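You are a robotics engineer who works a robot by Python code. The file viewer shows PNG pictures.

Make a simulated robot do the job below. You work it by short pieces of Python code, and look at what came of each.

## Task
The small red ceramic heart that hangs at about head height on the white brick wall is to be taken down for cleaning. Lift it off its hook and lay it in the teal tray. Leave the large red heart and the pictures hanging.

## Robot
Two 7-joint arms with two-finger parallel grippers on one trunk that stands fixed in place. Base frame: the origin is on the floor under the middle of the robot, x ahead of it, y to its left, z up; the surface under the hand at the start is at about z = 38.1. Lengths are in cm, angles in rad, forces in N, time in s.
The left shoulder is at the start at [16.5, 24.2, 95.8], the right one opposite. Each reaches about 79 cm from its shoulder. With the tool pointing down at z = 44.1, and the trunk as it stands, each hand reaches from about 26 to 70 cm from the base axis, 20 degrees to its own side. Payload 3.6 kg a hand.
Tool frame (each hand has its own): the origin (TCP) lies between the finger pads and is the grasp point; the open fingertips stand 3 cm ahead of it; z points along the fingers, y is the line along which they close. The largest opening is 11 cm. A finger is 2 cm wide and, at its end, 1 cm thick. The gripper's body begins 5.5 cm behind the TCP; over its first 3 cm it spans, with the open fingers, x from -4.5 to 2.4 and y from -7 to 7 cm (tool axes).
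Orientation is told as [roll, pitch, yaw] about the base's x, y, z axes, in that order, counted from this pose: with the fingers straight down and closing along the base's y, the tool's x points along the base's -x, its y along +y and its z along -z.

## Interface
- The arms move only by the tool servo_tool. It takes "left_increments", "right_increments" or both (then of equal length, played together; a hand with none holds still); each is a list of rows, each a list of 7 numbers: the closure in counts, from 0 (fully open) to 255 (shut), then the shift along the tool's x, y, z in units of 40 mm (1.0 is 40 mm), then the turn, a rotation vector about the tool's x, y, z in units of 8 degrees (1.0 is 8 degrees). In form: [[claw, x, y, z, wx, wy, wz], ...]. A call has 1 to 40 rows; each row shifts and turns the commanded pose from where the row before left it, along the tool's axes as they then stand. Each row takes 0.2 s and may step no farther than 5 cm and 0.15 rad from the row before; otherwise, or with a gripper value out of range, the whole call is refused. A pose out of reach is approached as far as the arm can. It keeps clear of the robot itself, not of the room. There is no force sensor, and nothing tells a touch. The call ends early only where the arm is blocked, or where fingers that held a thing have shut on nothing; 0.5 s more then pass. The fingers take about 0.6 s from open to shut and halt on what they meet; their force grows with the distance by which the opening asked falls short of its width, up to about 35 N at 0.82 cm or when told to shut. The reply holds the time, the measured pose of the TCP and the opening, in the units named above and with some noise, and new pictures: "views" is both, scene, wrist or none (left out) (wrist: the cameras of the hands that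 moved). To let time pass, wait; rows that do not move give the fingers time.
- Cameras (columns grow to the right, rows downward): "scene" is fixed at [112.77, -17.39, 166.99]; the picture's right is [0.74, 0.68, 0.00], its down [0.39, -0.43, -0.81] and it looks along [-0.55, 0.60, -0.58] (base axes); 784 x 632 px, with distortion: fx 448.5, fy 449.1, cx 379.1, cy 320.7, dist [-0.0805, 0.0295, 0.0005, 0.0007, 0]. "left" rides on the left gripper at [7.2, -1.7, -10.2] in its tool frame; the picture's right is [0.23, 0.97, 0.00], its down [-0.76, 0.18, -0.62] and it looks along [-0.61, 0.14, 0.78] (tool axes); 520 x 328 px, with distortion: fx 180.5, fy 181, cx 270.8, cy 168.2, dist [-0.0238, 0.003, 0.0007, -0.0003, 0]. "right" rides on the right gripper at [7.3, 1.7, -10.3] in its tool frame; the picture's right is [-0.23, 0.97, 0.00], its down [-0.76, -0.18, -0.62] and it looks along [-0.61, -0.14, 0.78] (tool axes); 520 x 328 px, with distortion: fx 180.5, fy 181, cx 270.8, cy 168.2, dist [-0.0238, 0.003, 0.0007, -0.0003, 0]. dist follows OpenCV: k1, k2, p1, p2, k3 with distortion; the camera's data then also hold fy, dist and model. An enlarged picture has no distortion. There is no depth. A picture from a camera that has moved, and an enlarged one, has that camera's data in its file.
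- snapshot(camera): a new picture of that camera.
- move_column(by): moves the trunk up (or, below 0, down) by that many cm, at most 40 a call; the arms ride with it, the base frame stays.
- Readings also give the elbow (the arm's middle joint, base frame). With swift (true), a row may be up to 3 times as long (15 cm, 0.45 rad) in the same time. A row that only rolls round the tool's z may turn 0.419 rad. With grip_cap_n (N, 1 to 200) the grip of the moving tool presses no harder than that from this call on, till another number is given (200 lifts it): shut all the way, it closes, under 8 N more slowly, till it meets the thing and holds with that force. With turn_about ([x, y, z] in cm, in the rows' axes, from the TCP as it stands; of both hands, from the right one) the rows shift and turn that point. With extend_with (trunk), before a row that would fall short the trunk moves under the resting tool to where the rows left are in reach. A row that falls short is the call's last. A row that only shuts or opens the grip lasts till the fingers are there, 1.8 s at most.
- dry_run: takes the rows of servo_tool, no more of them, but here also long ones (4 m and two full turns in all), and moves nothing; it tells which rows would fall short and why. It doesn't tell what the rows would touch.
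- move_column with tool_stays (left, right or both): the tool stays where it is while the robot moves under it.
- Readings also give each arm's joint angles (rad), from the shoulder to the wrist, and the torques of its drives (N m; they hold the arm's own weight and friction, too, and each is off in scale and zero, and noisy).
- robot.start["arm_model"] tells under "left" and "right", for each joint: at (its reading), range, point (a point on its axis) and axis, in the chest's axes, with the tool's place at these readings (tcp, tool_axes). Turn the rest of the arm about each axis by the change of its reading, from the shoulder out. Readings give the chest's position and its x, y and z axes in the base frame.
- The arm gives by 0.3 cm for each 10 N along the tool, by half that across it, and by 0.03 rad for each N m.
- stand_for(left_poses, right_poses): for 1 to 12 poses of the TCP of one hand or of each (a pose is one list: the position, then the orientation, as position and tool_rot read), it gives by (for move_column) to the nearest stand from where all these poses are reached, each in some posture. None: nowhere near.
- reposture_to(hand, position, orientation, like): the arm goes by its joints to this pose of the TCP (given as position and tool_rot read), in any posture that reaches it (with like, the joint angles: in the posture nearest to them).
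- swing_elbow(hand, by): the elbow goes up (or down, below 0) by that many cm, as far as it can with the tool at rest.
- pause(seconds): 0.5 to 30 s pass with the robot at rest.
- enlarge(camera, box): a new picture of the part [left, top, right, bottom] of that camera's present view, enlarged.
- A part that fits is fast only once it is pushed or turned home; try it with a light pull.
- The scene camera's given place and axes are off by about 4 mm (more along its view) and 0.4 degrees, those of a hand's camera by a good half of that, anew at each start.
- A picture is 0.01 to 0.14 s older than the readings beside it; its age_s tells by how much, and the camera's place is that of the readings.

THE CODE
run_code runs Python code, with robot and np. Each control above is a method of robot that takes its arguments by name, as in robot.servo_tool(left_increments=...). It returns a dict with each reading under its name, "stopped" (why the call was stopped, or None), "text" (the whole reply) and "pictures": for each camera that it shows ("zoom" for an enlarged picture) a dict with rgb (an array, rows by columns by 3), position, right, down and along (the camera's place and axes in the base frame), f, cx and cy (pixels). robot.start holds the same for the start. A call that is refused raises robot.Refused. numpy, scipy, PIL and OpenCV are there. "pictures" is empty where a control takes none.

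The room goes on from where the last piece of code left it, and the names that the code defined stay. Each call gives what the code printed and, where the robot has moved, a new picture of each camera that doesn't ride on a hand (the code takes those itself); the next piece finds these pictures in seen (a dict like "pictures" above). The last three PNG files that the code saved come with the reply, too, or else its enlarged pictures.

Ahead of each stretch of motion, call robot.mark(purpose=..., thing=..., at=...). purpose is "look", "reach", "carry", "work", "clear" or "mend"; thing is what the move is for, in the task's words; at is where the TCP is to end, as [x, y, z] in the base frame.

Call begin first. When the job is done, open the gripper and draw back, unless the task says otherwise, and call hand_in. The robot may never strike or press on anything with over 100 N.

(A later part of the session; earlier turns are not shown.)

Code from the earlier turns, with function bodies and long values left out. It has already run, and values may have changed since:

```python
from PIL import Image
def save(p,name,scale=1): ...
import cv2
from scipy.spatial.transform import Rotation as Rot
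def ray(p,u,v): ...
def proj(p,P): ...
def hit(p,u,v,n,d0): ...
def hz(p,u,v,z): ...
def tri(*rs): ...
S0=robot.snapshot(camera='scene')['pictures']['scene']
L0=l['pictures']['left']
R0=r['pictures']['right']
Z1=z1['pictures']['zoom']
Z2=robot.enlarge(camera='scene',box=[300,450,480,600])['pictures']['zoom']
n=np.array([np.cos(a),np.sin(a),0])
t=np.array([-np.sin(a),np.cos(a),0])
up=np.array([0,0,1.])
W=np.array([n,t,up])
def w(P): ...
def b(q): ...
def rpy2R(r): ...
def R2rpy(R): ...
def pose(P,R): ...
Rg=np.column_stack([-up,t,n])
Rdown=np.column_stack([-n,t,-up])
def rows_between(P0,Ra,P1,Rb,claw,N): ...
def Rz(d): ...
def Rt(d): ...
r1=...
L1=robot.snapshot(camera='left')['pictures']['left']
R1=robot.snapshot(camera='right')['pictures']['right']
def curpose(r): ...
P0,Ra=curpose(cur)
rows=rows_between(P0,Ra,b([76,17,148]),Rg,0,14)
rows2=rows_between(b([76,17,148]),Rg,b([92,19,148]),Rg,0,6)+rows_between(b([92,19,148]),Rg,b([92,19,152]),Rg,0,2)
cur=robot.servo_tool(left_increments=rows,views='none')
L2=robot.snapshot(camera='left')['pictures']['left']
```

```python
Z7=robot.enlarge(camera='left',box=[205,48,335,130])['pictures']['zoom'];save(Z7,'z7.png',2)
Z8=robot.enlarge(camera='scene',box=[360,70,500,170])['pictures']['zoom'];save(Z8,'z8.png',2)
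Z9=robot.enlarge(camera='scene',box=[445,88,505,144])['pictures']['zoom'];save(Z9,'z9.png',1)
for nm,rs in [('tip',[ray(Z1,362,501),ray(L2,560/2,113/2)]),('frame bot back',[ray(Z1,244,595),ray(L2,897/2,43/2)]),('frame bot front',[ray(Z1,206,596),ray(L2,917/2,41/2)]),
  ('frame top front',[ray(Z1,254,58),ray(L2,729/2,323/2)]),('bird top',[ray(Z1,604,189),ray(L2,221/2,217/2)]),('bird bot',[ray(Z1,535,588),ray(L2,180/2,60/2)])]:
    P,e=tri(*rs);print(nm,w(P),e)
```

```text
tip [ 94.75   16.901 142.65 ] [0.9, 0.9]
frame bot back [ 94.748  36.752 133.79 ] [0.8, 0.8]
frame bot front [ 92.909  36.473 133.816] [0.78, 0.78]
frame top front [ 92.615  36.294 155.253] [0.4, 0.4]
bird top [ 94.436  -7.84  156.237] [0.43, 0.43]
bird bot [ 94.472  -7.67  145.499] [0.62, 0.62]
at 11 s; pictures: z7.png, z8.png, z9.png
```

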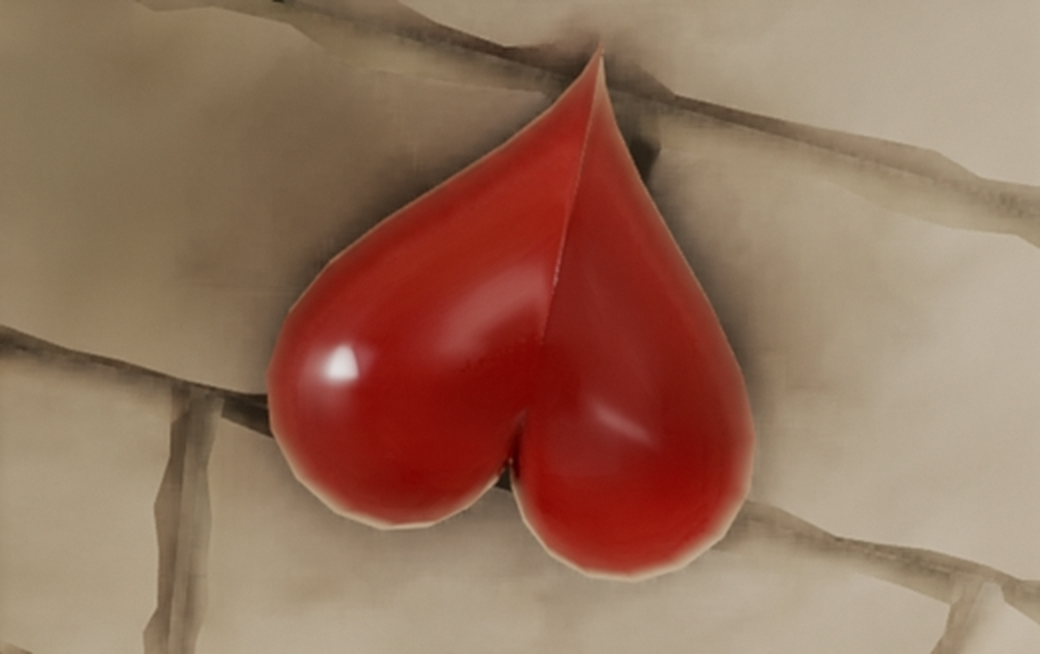

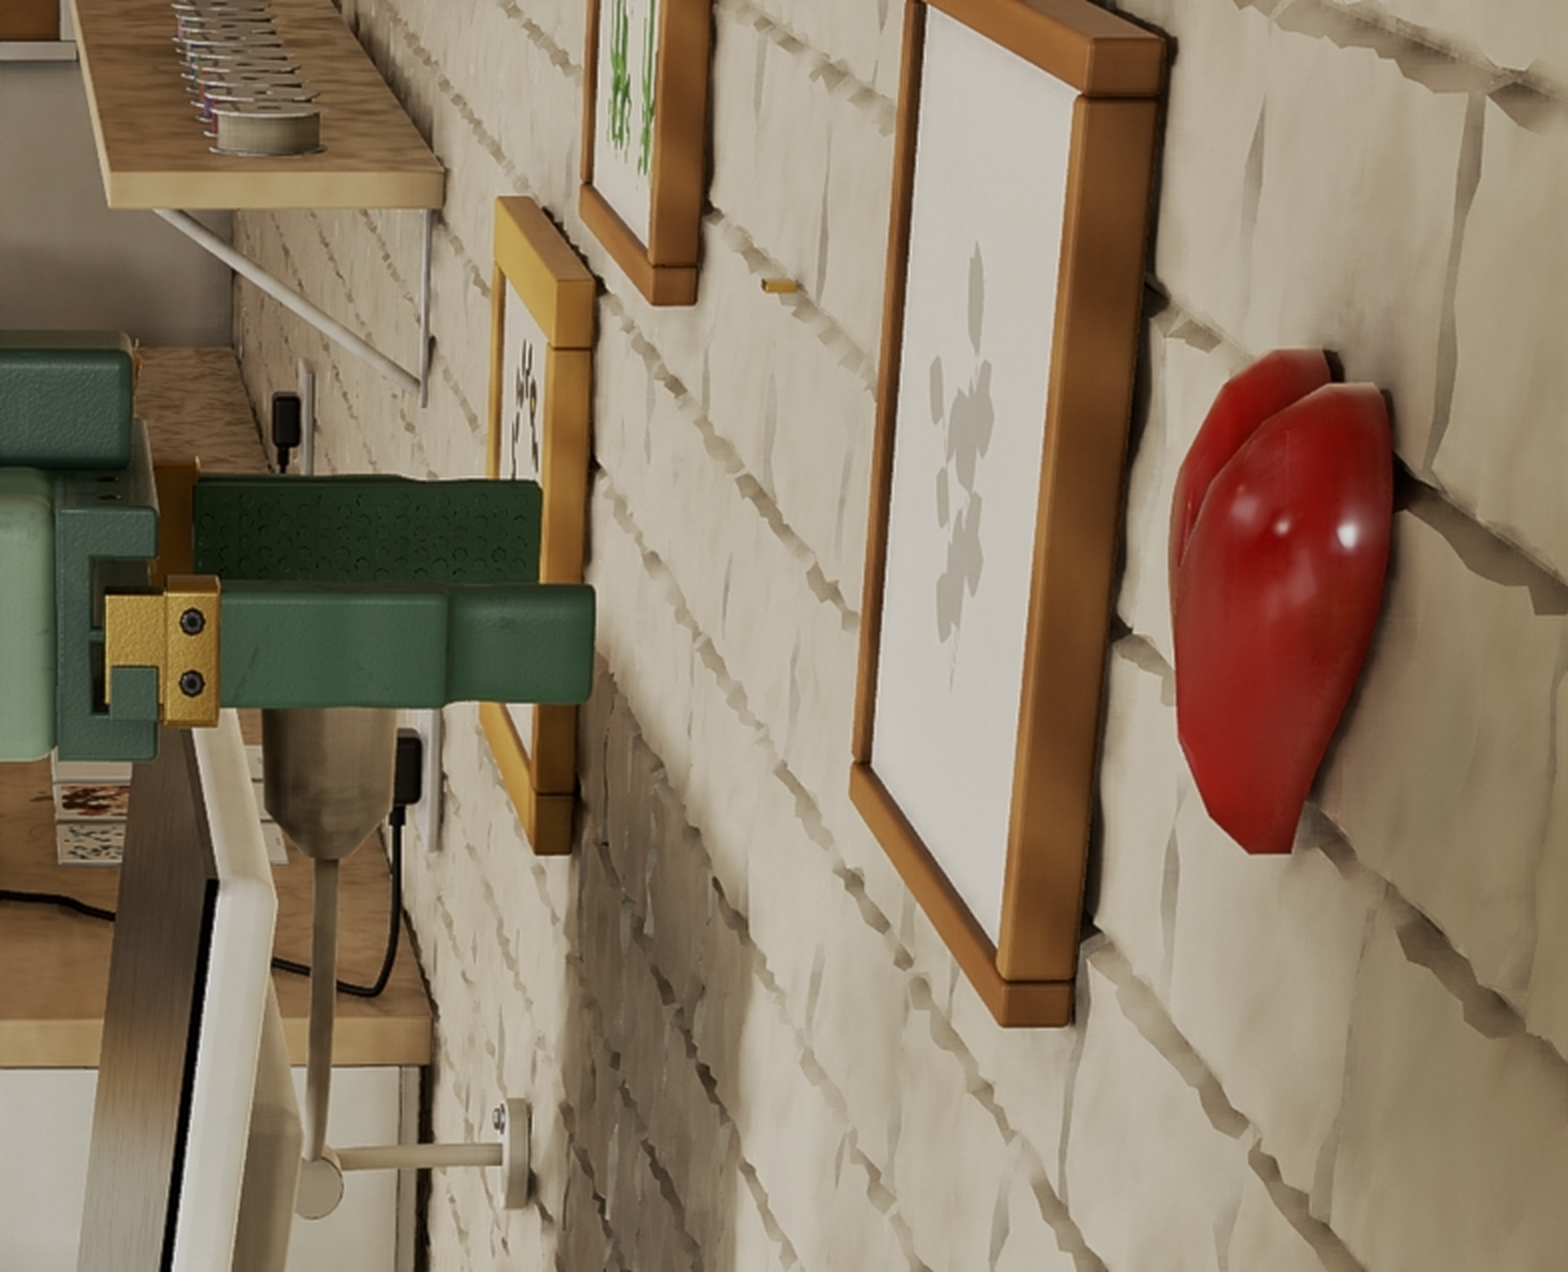

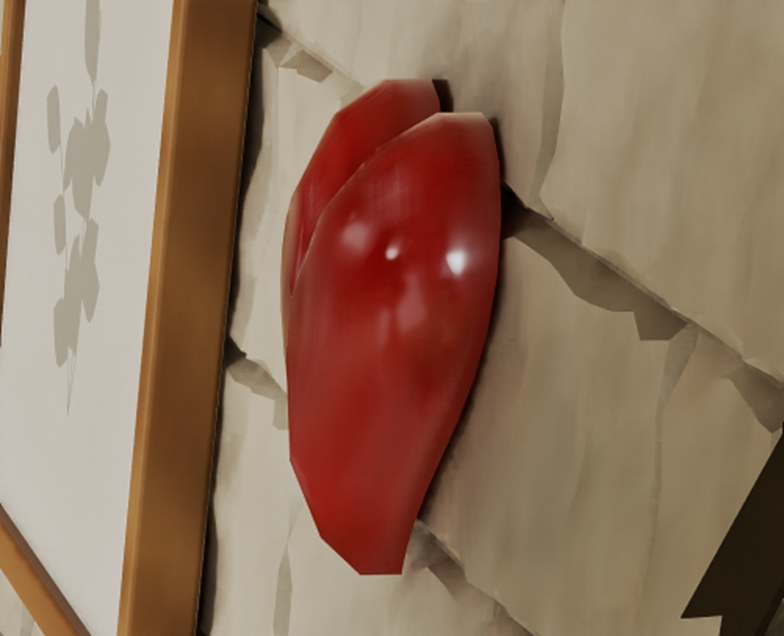

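```python
P,R=curpose(cur)
for q in [(-1,5.5,3),(1,5.5,3),(-1,-5.5,3),(-1,-6.5,3),(1,-6.5,3)]:
    print(q,proj(Z8,P+R@np.array(q))*2)
for q in [(1,5.5,3),(-1,5.5,3),(1,-5.5,3),(-1,-5.5,3)]:
    print(q,proj(L2,P+R@np.array(q))*2)
def projN(p,Ps):
    q=Ps-p['position'];c=np.stack([q@p['right'],q@p['down'],q@p['along']],-1)
    f=p['f'];fy=p.get('fy',f);K=np.array([[f,0,p['cx']],[0,fy,p['cy']],[0,0,1.]])
    return cv2.projectPoints(c.reshape(-1,3),np.zeros(3),np.zeros(3),K,np.array(p.get('dist',np.zeros(5)),float))[0].reshape(Ps.shape[:-1]+(2,))
def rect(p,D,t0,t1,z0,z1,s,name):
    T,Z=np.meshgrid(t1-np.arange(int((t1-t0)*s))/s,z1-np.arange(int((z1-z0)*s))/s)
    Ps=D*n+T[...,None]*t+Z[...,None]*up
    uv=projN(p,Ps).astype(np.float32)
    im=cv2.remap(p['rgb'],uv[...,0],uv[...,1],cv2.INTER_CUBIC);ov=im.copy()
    for k in range(int(np.ceil(t0)),int(t1)+1):
        x=int((t1-k)*s);cv2.line(ov,(x,0),(x,im.shape[0]),(0,255,255),1)
    for k in range(int(np.ceil(z0)),int(z1)+1):
        y=int((z1-k)*s);cv2.line(ov,(0,y),(im.shape[1],y),(0,255,255),1)
    im=cv2.addWeighted(im,.7,ov,.3,0)
    for k in range(int(np.ceil(t0)),int(t1)+1): cv2.putText(im,str(k),(int((t1-k)*s)+2,12),0,.4,(255,255,255))
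    for k in range(int(np.ceil(z0)),int(z1)+1): cv2.putText(im,str(k),(2,int((z1-k)*s)-2),0,.4,(255,255,255))
    Image.fromarray(im).save(name)
rect(Z7,94.0,9,25,140,155,50,'rect.png')
```

```text
(-1, 5.5, 3) [538.796 445.145]
(1, 5.5, 3) [534.715 547.882]
(-1, -5.5, 3) [591.024 541.278]
(-1, -6.5, 3) [596.268 550.93 ]
(1, -6.5, 3) [591.072 662.984]
(1, 5.5, 3) [675.227 282.051]
(-1, 5.5, 3) [655.524 319.548]
(1, -5.5, 3) [408.04  223.935]
(-1, -5.5, 3) [407.744 269.948]
at 11 s; pictures: rect.png
```

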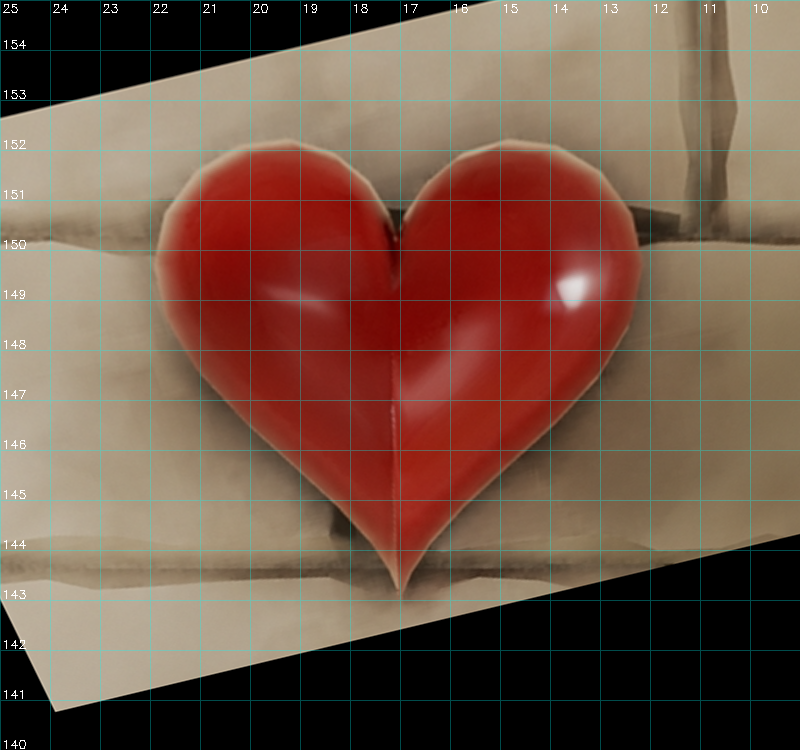

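```python
Z10=robot.enlarge(camera='scene',box=[415,78,445,102])['pictures']['zoom'];save(Z10,'z10.png',1)
def go(q,Rb,claw,N,**kw):
    global cur
    P0,Ra=curpose(cur)
    cur=robot.servo_tool(left_increments=rows_between(P0,Ra,b(q),Rb,claw,N),views='none',**kw);show()
def show():
    print('stopped',cur['stopped'],'t',cur['time'],'w',w(cur['left_position']),'gap',cur['left_finger_gap'],'\n q',cur['left_joint angles'],'\n tq',cur['left_joint torques'],'\n',(W@rpy2R(cur['left_tool_rot'])).round(3).tolist())
robot.mark(purpose='reach',thing='small red ceramic heart',at=[float(x) for x in b([91.7,17.3,149.3])])
go([88,17.3,149.3],Rg,0,5)
L3=robot.snapshot(camera='left')['pictures']['left']
Z11=robot.enlarge(camera='left',box=[170,70,370,196])['pictures']['zoom'];save(Z11,'z11.png',2)
Z12=robot.enlarge(camera='scene',box=[410,80,500,152])['pictures']['zoom'];save(Z12,'z12.png',1.5)
```

```text
stopped None t 13.2 w [ 88.029  17.367 149.33 ] gap 11.01 
 q [1.374, 0.201, 1.279, 1.367, 2.876, 0.894, 1.744] 
 tq [20.06, 1.53, -6.12, 2.68, 0.71, -0.1, -0.04] 
 [[-0.005, 0.002, 1.0], [0.003, 1.0, -0.002], [-1.0, 0.003, -0.005]]
at 13 s; pictures: scene, z10.png, z11.png, z12.png
```

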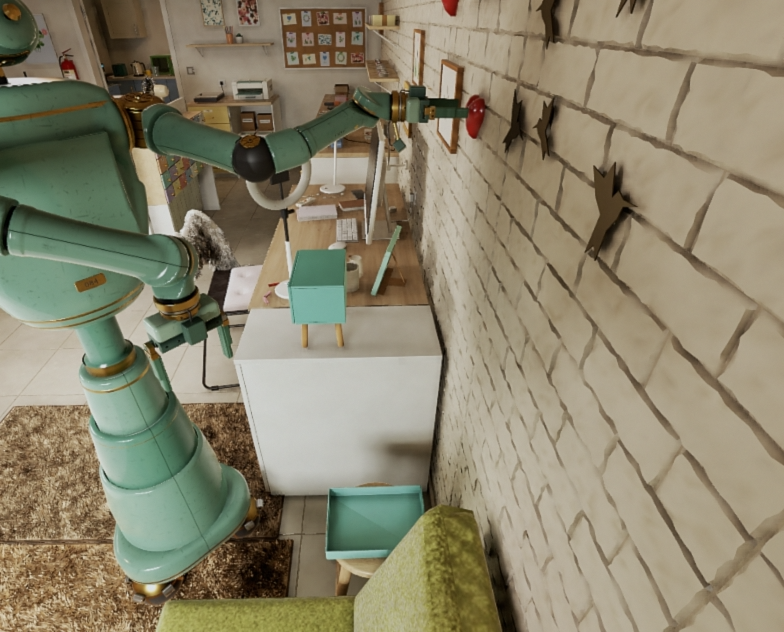

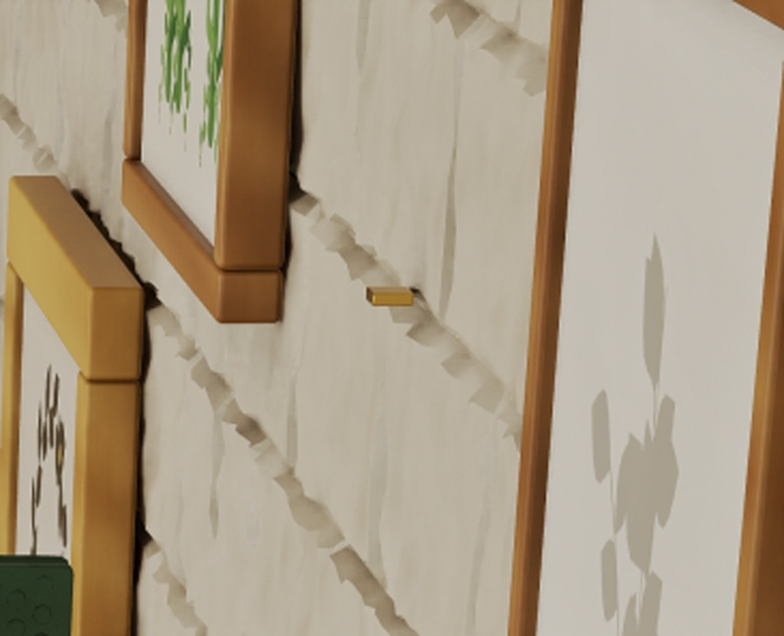

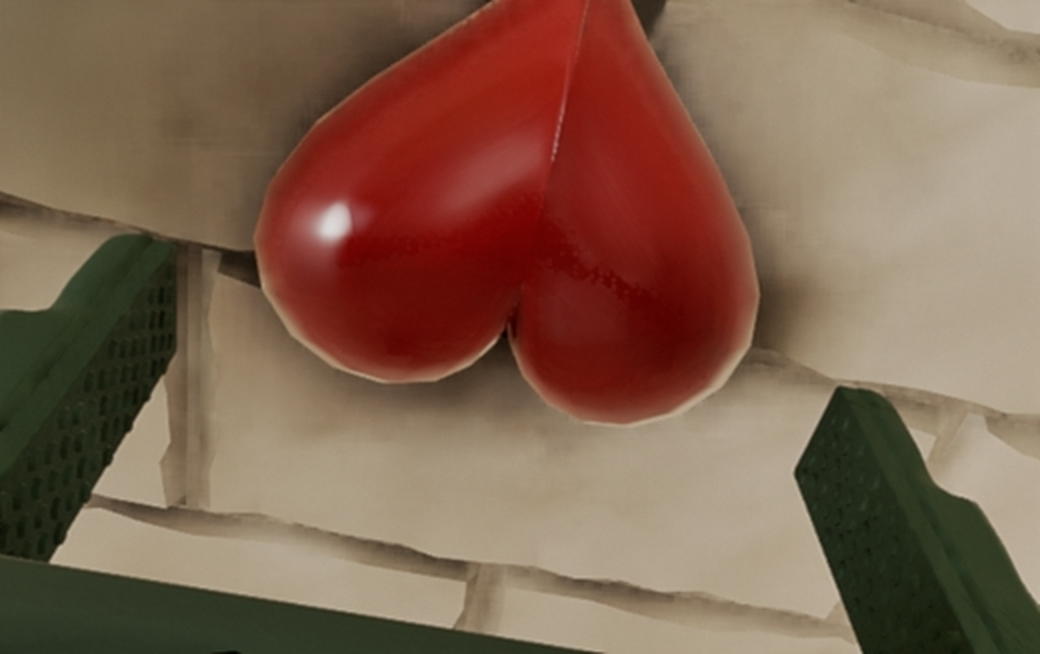

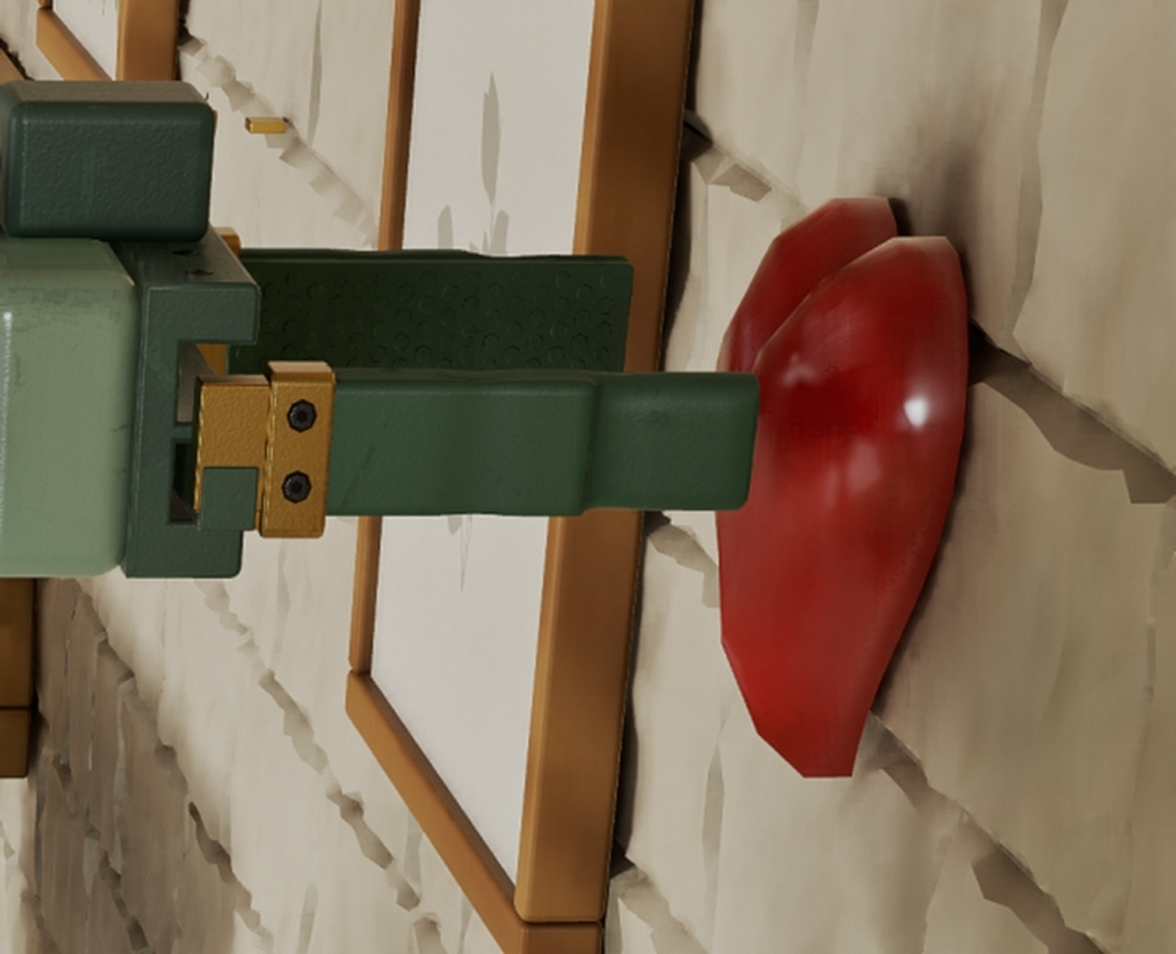

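```python
P,R=curpose(cur);wp=w(P)
rect(Z11,94.1,9,25,140,155,50,'rect.png')
for nm,u,v in [('R low',176,240),('R up',176,350),('L low',837,386),('L up',794,474)]:
    print(nm,w(hit(Z11,u/2,v/2,n,wp[0]+3))-wp)
print('scene far finger tip top',w(hit(Z12,634/1.5,263/1.5,t,wp[1]+5.5))-wp)
print('scene near finger tip top',w(hit(Z12,761/1.5,383/1.5,t,wp[1]-6.4))-wp, 'bottom',w(hit(Z12,749/1.5,510/1.5,t,wp[1]-6.4))-wp)
for tc in (17.2,17.4):
    print('heart tip back',w(hit(Z12,852/1.5,776/1.5,t,tc)),'front',w(hit(Z12,805/1.5,776/1.5,t,tc)),'dome',w(hit(Z12,716/1.5,500/1.5,t,tc)))
    print('heart side back',w(hit(Z12,962/1.5,425/1.5,t,tc-4.85)),'lobe',w(hit(Z12,947/1.5,237/1.5,t,tc-2.2)),w(hit(Z12,888/1.5,198/1.5,t,tc+2.7)))
```

```text
R low [ 3.    -5.497 -0.683]
R up [ 3.    -5.501  1.207]
L low [ 3.     5.203 -0.575]
L up [3.    5.23  1.271]
scene far finger tip top [3.128 5.5   0.07 ]
scene near finger tip top [ 3.073 -6.4    0.056] bottom [ 3.103 -6.4   -1.926]
heart tip back [ 95.008  17.2   141.62 ] front [ 94.126  17.2   141.627] dome [ 91.916  17.2   146.386]
heart side back [ 94.974  12.35  148.466] lobe [ 94.981  15.    150.985] [ 95.059  19.9   150.89 ]
heart tip back [ 95.057  17.4   141.573] front [ 94.174  17.4   141.581] dome [ 91.959  17.4   146.348]
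heart side back [ 95.026  12.55  148.431] lobe [ 95.031  15.2   150.955] [ 95.107  20.1   150.861]
at 13 s; pictures: rect.png
```

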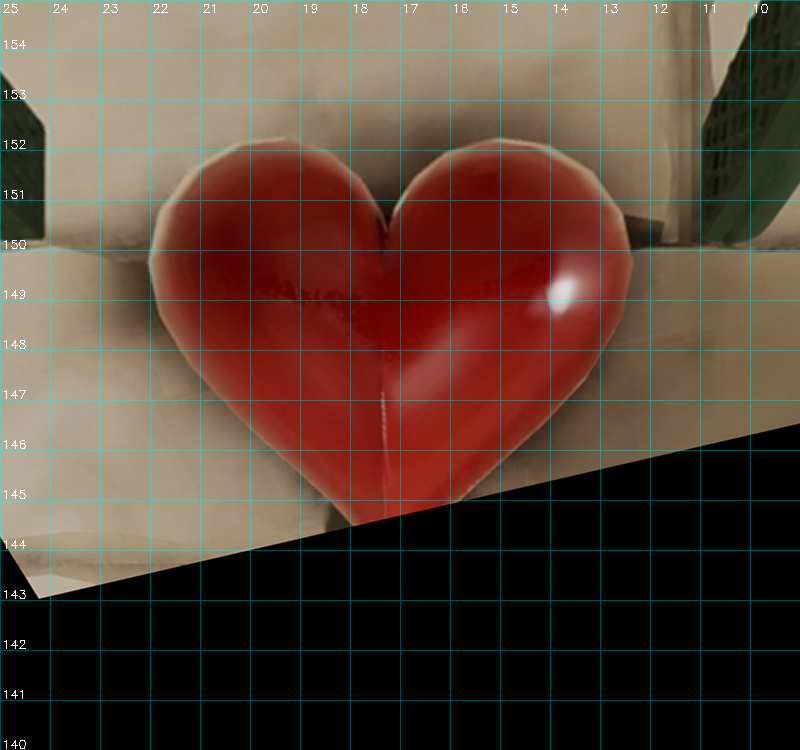

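```python
robot.mark(purpose='reach',thing='small red ceramic heart',at=[float(x) for x in b([91.75,17.35,149.3])])
go([91.75,17.35,149.3],Rg,0,4)
Z11=robot.enlarge(camera='left',box=[170,50,390,190])['pictures']['zoom'];save(Z11,'z11.png',2)
Z12=robot.enlarge(camera='scene',box=[410,80,500,152])['pictures']['zoom'];save(Z12,'z12.png',1.5)
```

```text
stopped None t 15.2 w [ 91.663  17.46  149.33 ] gap 11.01 
 q [1.92, 0.337, 1.972, 1.121, 2.889, 0.703, 0.852] 
 tq [19.69, -4.08, -5.02, -4.57, 0.52, 0.49, -0.02] 
 [[0.007, 0.002, 1.0], [-0.001, 1.0, -0.002], [-1.0, -0.001, 0.007]]
at 15 s; pictures: scene, z11.png, z12.png
```

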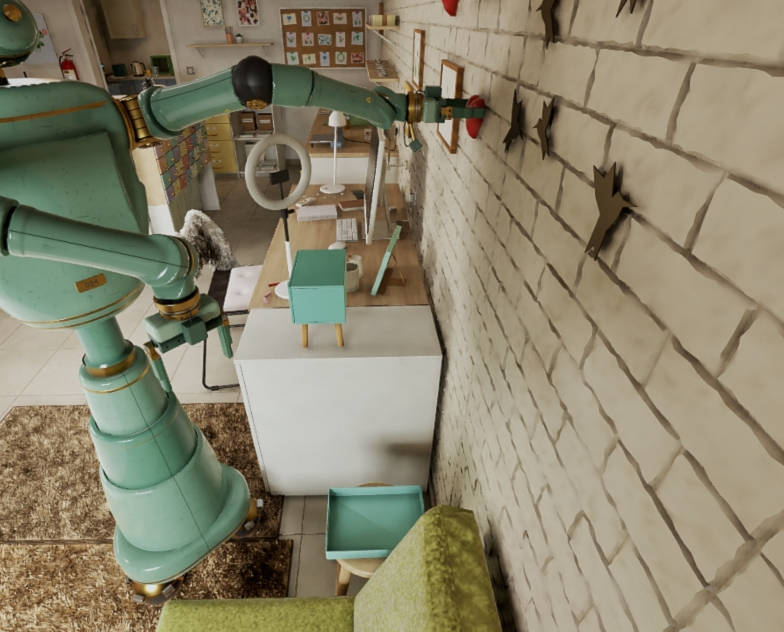

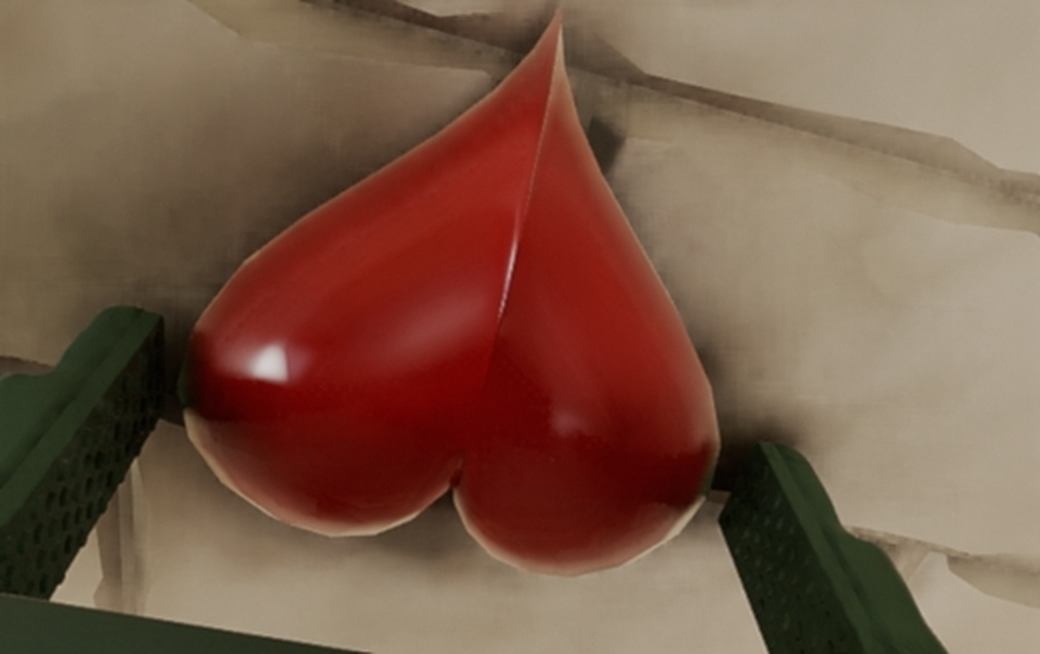

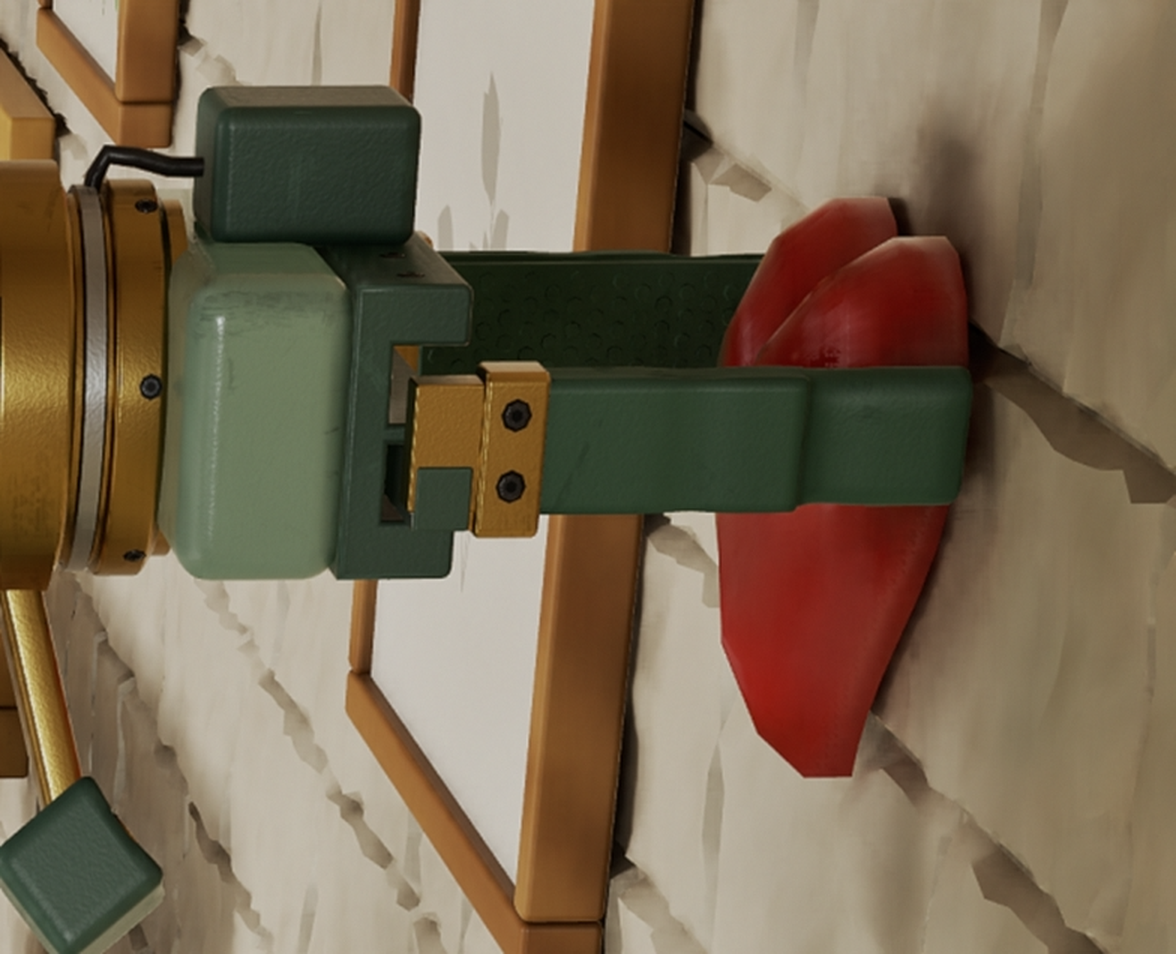

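```python
cur=robot.servo_tool(left_increments=[[255,0,0,0,0,0,0]],grip_cap_n=25,views='none');show()
Z13=robot.enlarge(camera='left',box=[170,50,390,190])['pictures']['zoom'];save(Z13,'z11.png',2)
Z14=robot.enlarge(camera='scene',box=[410,80,500,152])['pictures']['zoom'];save(Z14,'z12.png',1.5)
```

```text
stopped None t 16.7 w [ 91.671  17.411 149.31 ] gap 9.86 
 q [1.904, 0.332, 1.953, 1.119, 2.889, 0.698, 0.881] 
 tq [19.73, -4.69, -4.99, -4.87, 0.71, 0.56, 0.0] 
 [[0.005, 0.002, 1.0], [0.0, 1.0, -0.002], [-1.0, 0.0, 0.005]]
at 17 s; pictures: scene, z11.png, z12.png
```

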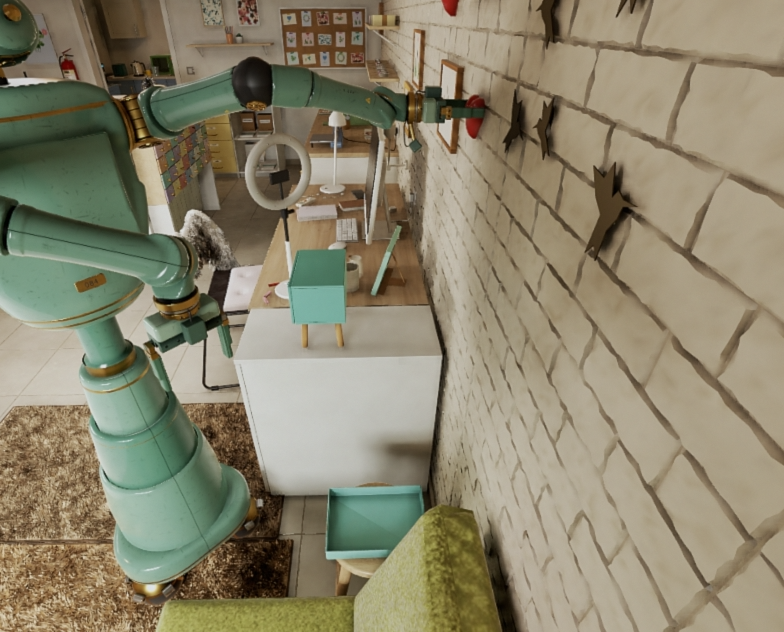

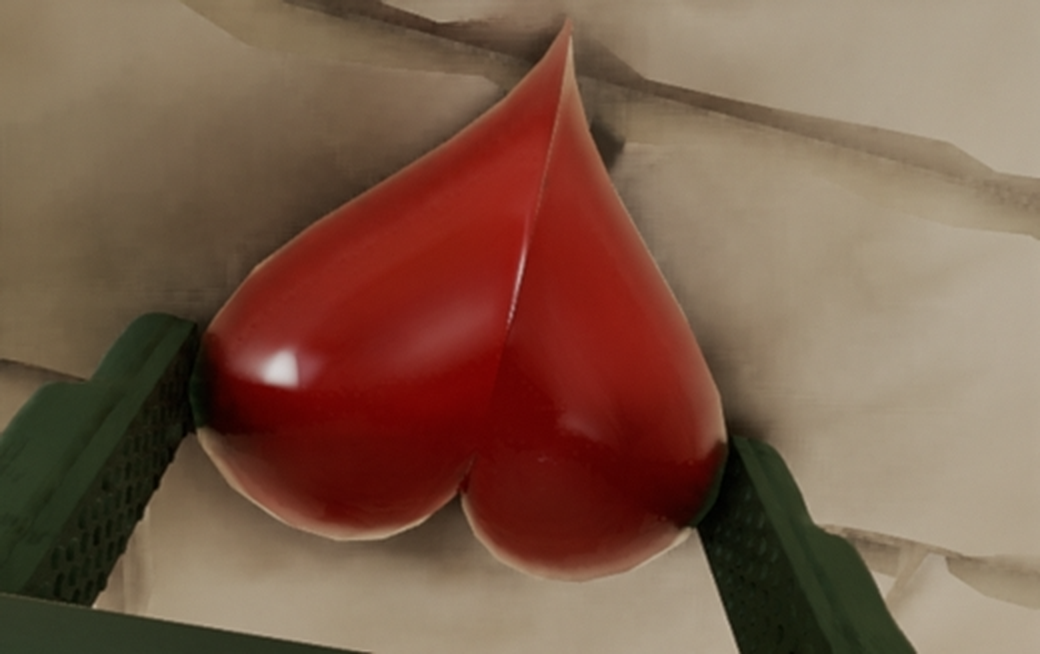

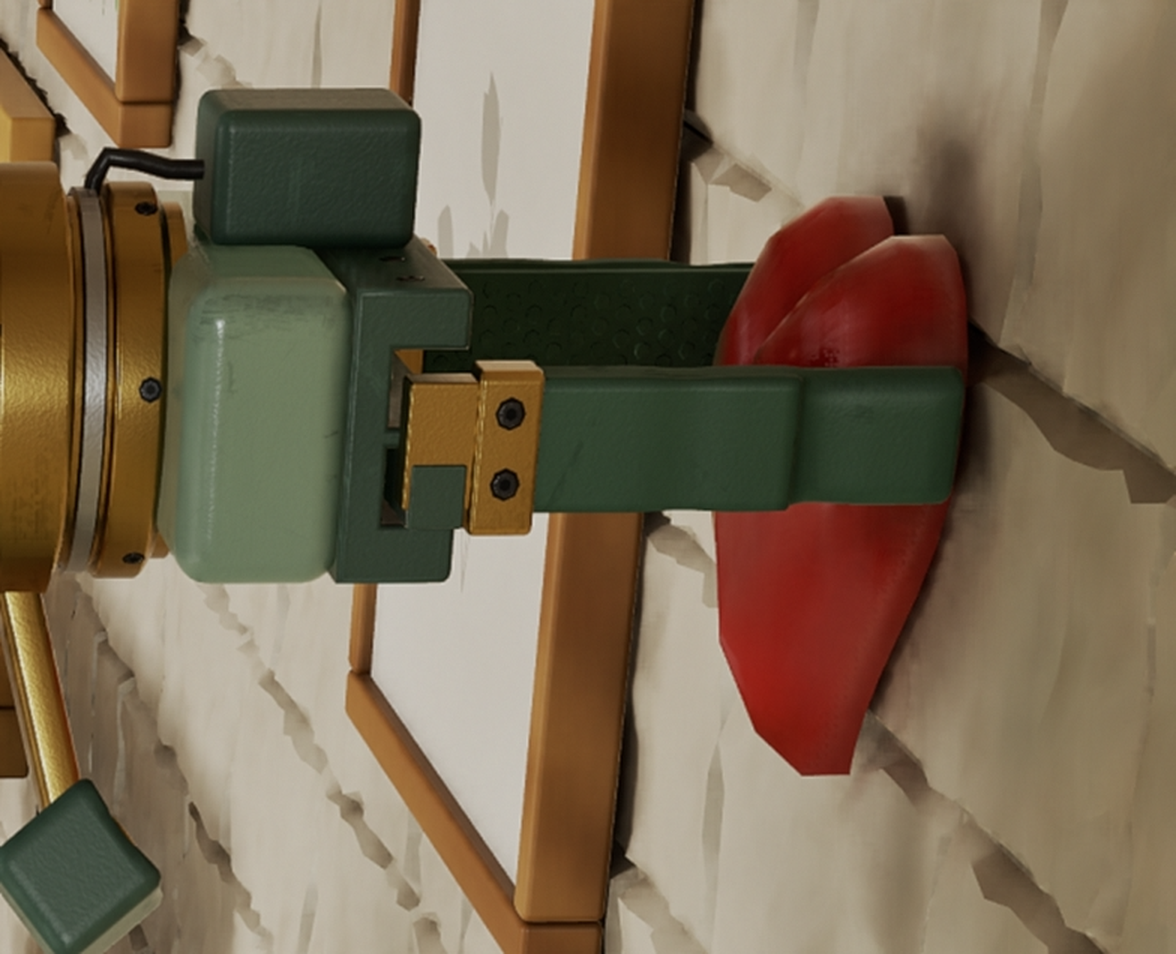

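```python
def rel(dq,claw,N,**kw):
    global cur
    P0,Ra=curpose(cur)
    cur=robot.servo_tool(left_increments=rows_between(P0,Ra,P0+b(dq),Ra,claw,N),views='none',**kw);show()
def redstat(p):
    a=p['rgb'].astype(int);m=(a[...,0]>50)&(a[...,0]>2.2*a[...,1])&(a[...,0]>2.2*a[...,2])
    ys,xs=np.nonzero(m);return m.sum(),xs.mean().round(1),ys.mean().round(1),ys.min(),ys.max()
def look(box=[410,75,500,147]):
    global ZL,ZS
    ZL=robot.enlarge(camera='left',box=[170,50,390,190])['pictures']['zoom'];save(ZL,'z11.png',2)
    ZS=robot.enlarge(camera='scene',box=box)['pictures']['zoom'];save(ZS,'z12.png',1.5)
    print(redstat(Z13),redstat(ZL))
robot.mark(purpose='work',thing='small red ceramic heart',at=[float(x) for x in b([91.55,17.4,150.3])])
rel([-0.12,0,1.0],255,4);look()
```

```text
stopped None t 18.5 w [ 91.535  17.572 150.38 ] gap 9.86 
 q [1.932, 0.323, 1.948, 1.131, 2.859, 0.696, 0.894] 
 tq [21.5, -4.14, -5.33, -4.81, 0.73, 0.52, -0.02] 
 [[0.004, 0.002, 1.0], [-0.0, 1.0, -0.002], [-1.0, -0.0, 0.004]]
(np.int64(37671), np.float64(237.1), np.float64(176.4), np.int64(33), np.int64(281)) (np.int64(37458), np.float64(237.1), np.float64(177.1), np.int64(36), np.int64(281))
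at 19 s; pictures: scene, z11.png, z12.png
```

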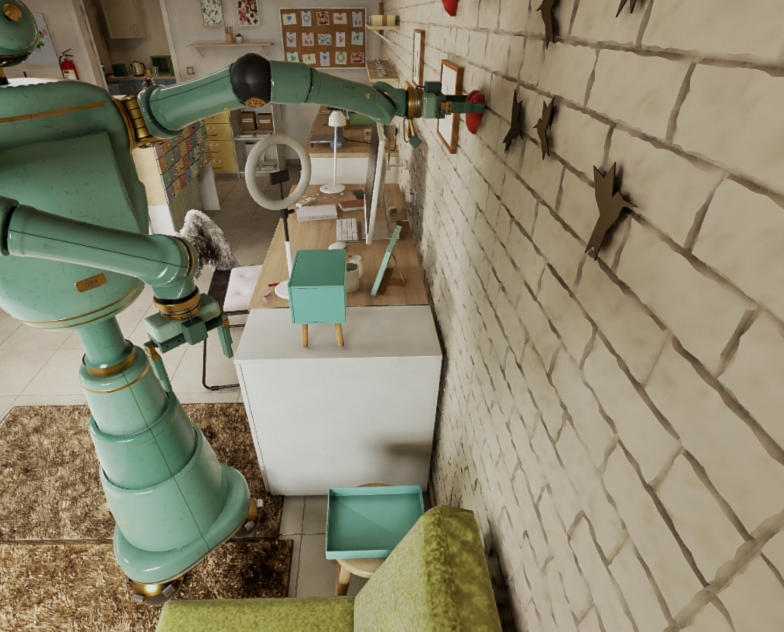

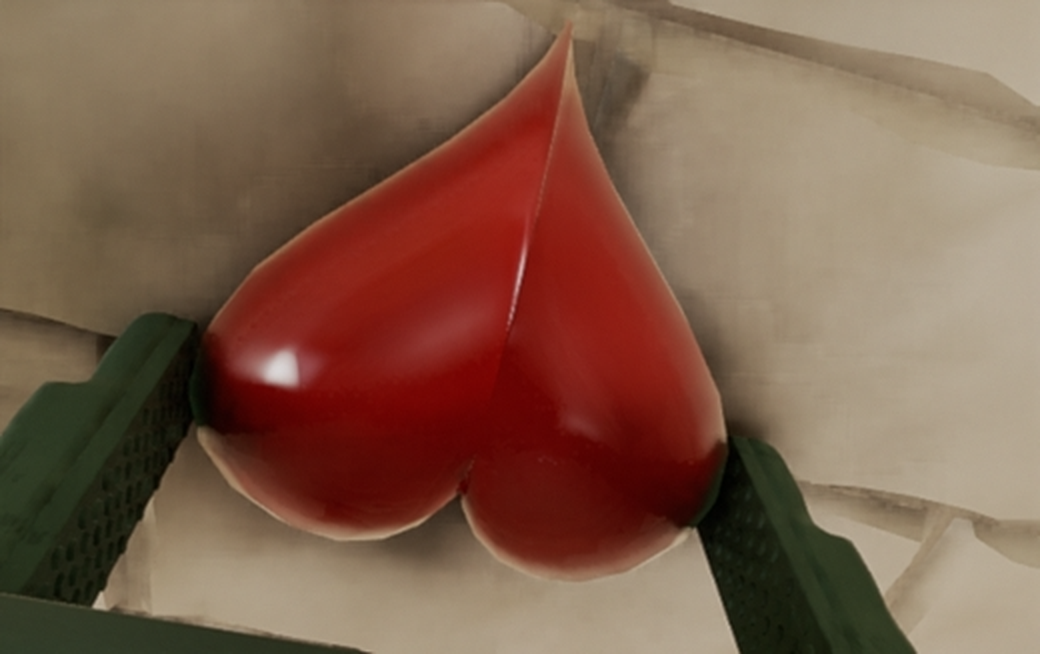

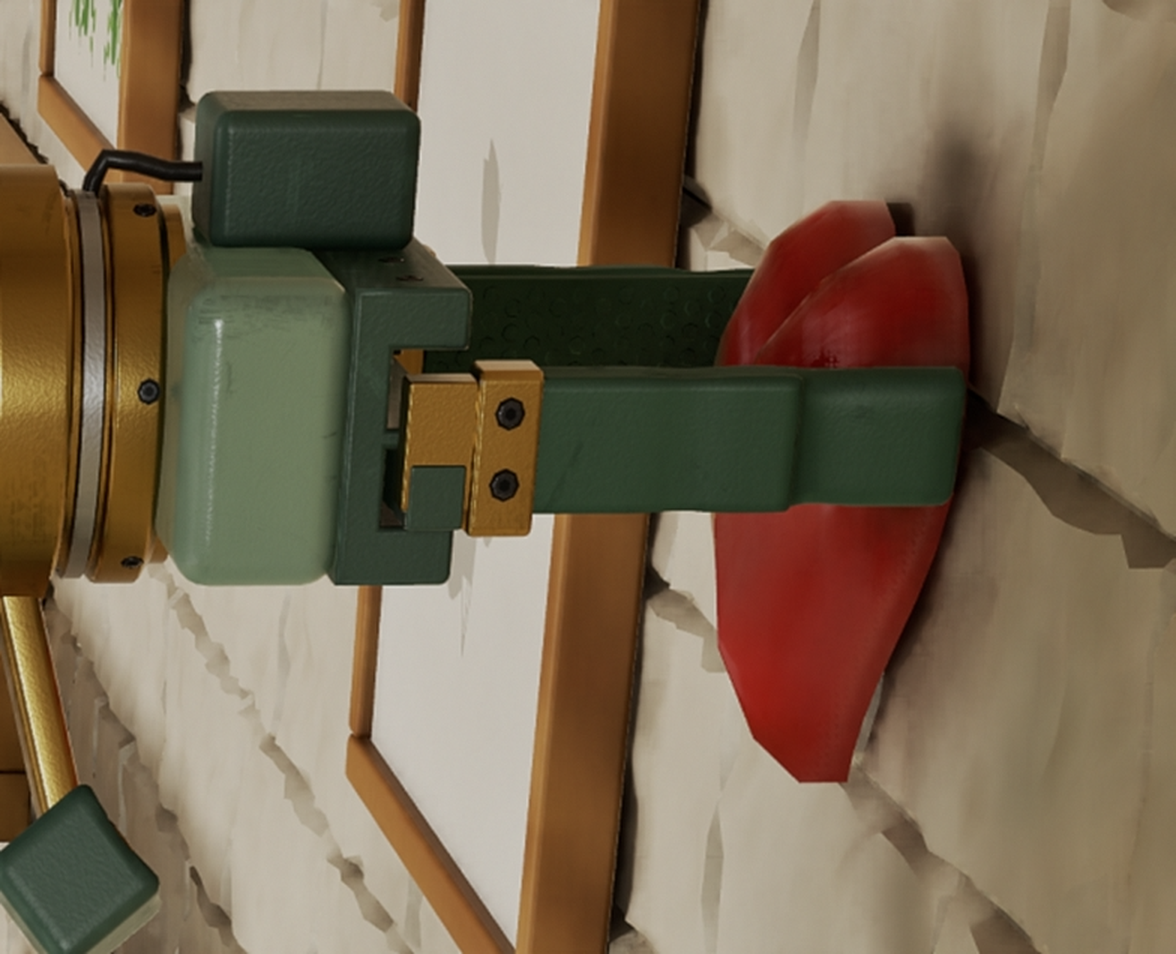

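```python
robot.mark(purpose='work',thing='small red ceramic heart',at=[float(x) for x in b([90.7,17.5,150.7])])
rel([-0.8,0,0.3],255,4);look()
```

```text
stopped None t 20.2 w [ 90.78   17.434 150.69 ] gap 9.86 
 q [1.948, 0.3, 1.939, 1.182, 2.843, 0.724, 0.892] 
 tq [20.44, -3.95, -5.75, -4.9, 0.92, 0.62, -0.06] 
 [[0.004, 0.001, 1.0], [-0.0, 1.0, -0.001], [-1.0, -0.0, 0.004]]
(np.int64(37671), np.float64(237.1), np.float64(176.4), np.int64(33), np.int64(281)) (np.int64(37578), np.float64(237.1), np.float64(177.3), np.int64(36), np.int64(281))
at 20 s; pictures: scene, z11.png, z12.png
```

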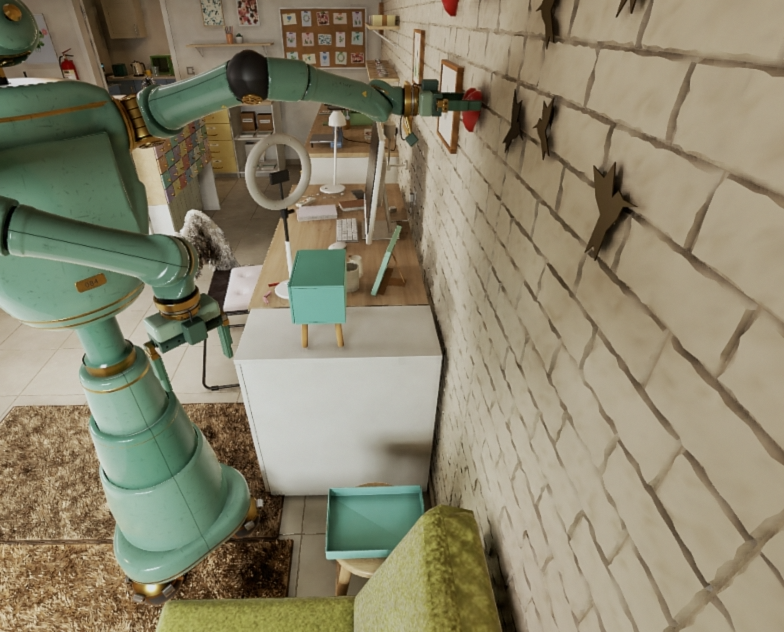

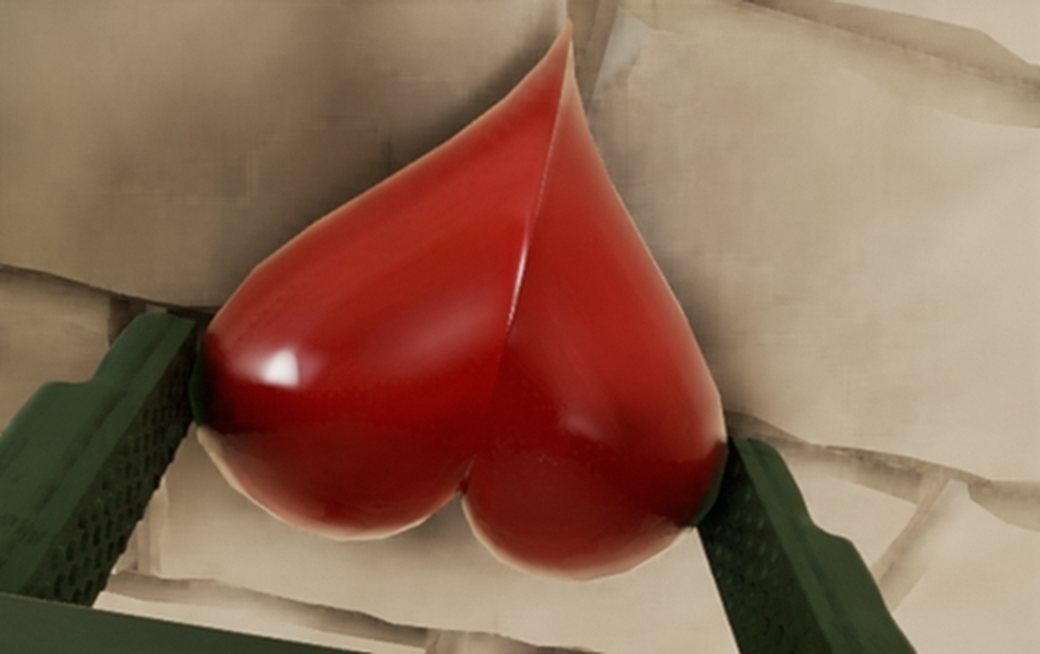

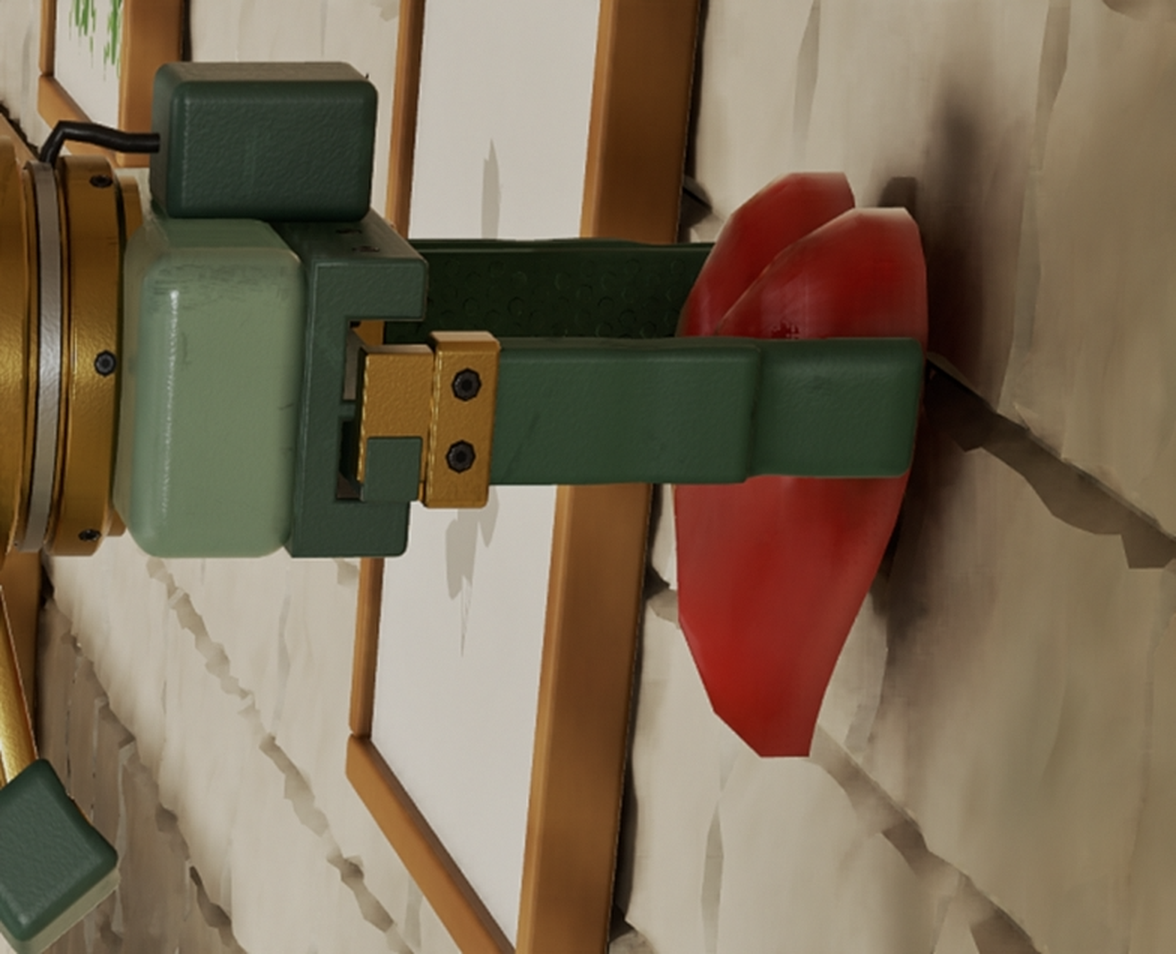

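```python
for nm,rs in [('minicab top R',[ray(S0,690/2,571/2),ray(L1,755/2,90/2)]),('minicab bot R',[ray(S0,691/2,645/2),ray(L1,700/2,80/2)]),('sofa corner',[ray(S0,328/2,1204/2),ray(R1,413/2,32/2),ray(R0,262/2,10/2)])]:
    P,e=tri(*rs);print(nm,w(P),e)
tm=w(tri(ray(S0,690/2,571/2),ray(L1,755/2,90/2))[0])[1]
print('minicab top L',w(hit(S0,578/2,572/2,t,tm)))
print('sofa back top',w(hit(S0,885/2,1012/2,t,w(P)[1])))
def path_rows(Ps,Rs,claws):
    out=[]
    for i in range(1,len(Ps)):
        d=Rs[i-1].T@(Ps[i]-Ps[i-1]);rv=Rot.from_matrix(Rs[i-1].T@Rs[i]).as_rotvec()
        assert np.linalg.norm(d)<5 and np.linalg.norm(rv)<.15,(i,d,rv)
        out.append([float(x) for x in [claws if np.isscalar(claws) else claws[i-1]]+list(d/4)+list(np.degrees(rv)/8)])
    return out
def bez(C,s):
    C=[np.array(c,float) for c in C]
    while len(C)>1: C=[(1-s)*C[i]+s*C[i+1] for i in range(len(C)-1)]
    return C[0]
def sm(s): s=np.clip(s,0,1);return s*s*(3-2*s)
P0,Ra=curpose(cur);q0=w(P0)
C=[q0,q0+[-16,0,0.5],[66,-2,138],[61,-16,119]]
N=30;rv=Rot.from_matrix(Ra.T@Rdown).as_rotvec()
Ps=[b(bez(C,sm(i/N))) for i in range(N+1)];Rs=[Ra@Rot.from_rotvec(rv*sm((i-5)/(N-5))).as_matrix() for i in range(N+1)]
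rows=path_rows(Ps,Rs,255)
print(np.array([w(p) for p in Ps])[:8])
print(robot.dry_run(left_increments=rows)['text'])
```

```text
minicab top R [62.159 22.959 98.546] [0.02, 0.02]
minicab bot R [61.95  22.813 85.29 ] [0.25, 0.25]
sofa corner [  9.461 -36.042  31.714] [0.41, 0.58, 0.18]
minicab top L [45.575 22.959 98.769]
sofa back top [ 84.119 -36.042  76.765]
[[ 90.78   17.434 150.69 ]
 [ 90.623  17.433 150.694]
 [ 90.172  17.424 150.702]
 [ 89.453  17.388 150.7  ]
 [ 88.498  17.299 150.667]
 [ 87.342  17.124 150.579]
 [ 86.018  16.831 150.411]
 [ 84.562  16.39  150.136]]
every row is in reach
at 20 s; pictures: scene
```

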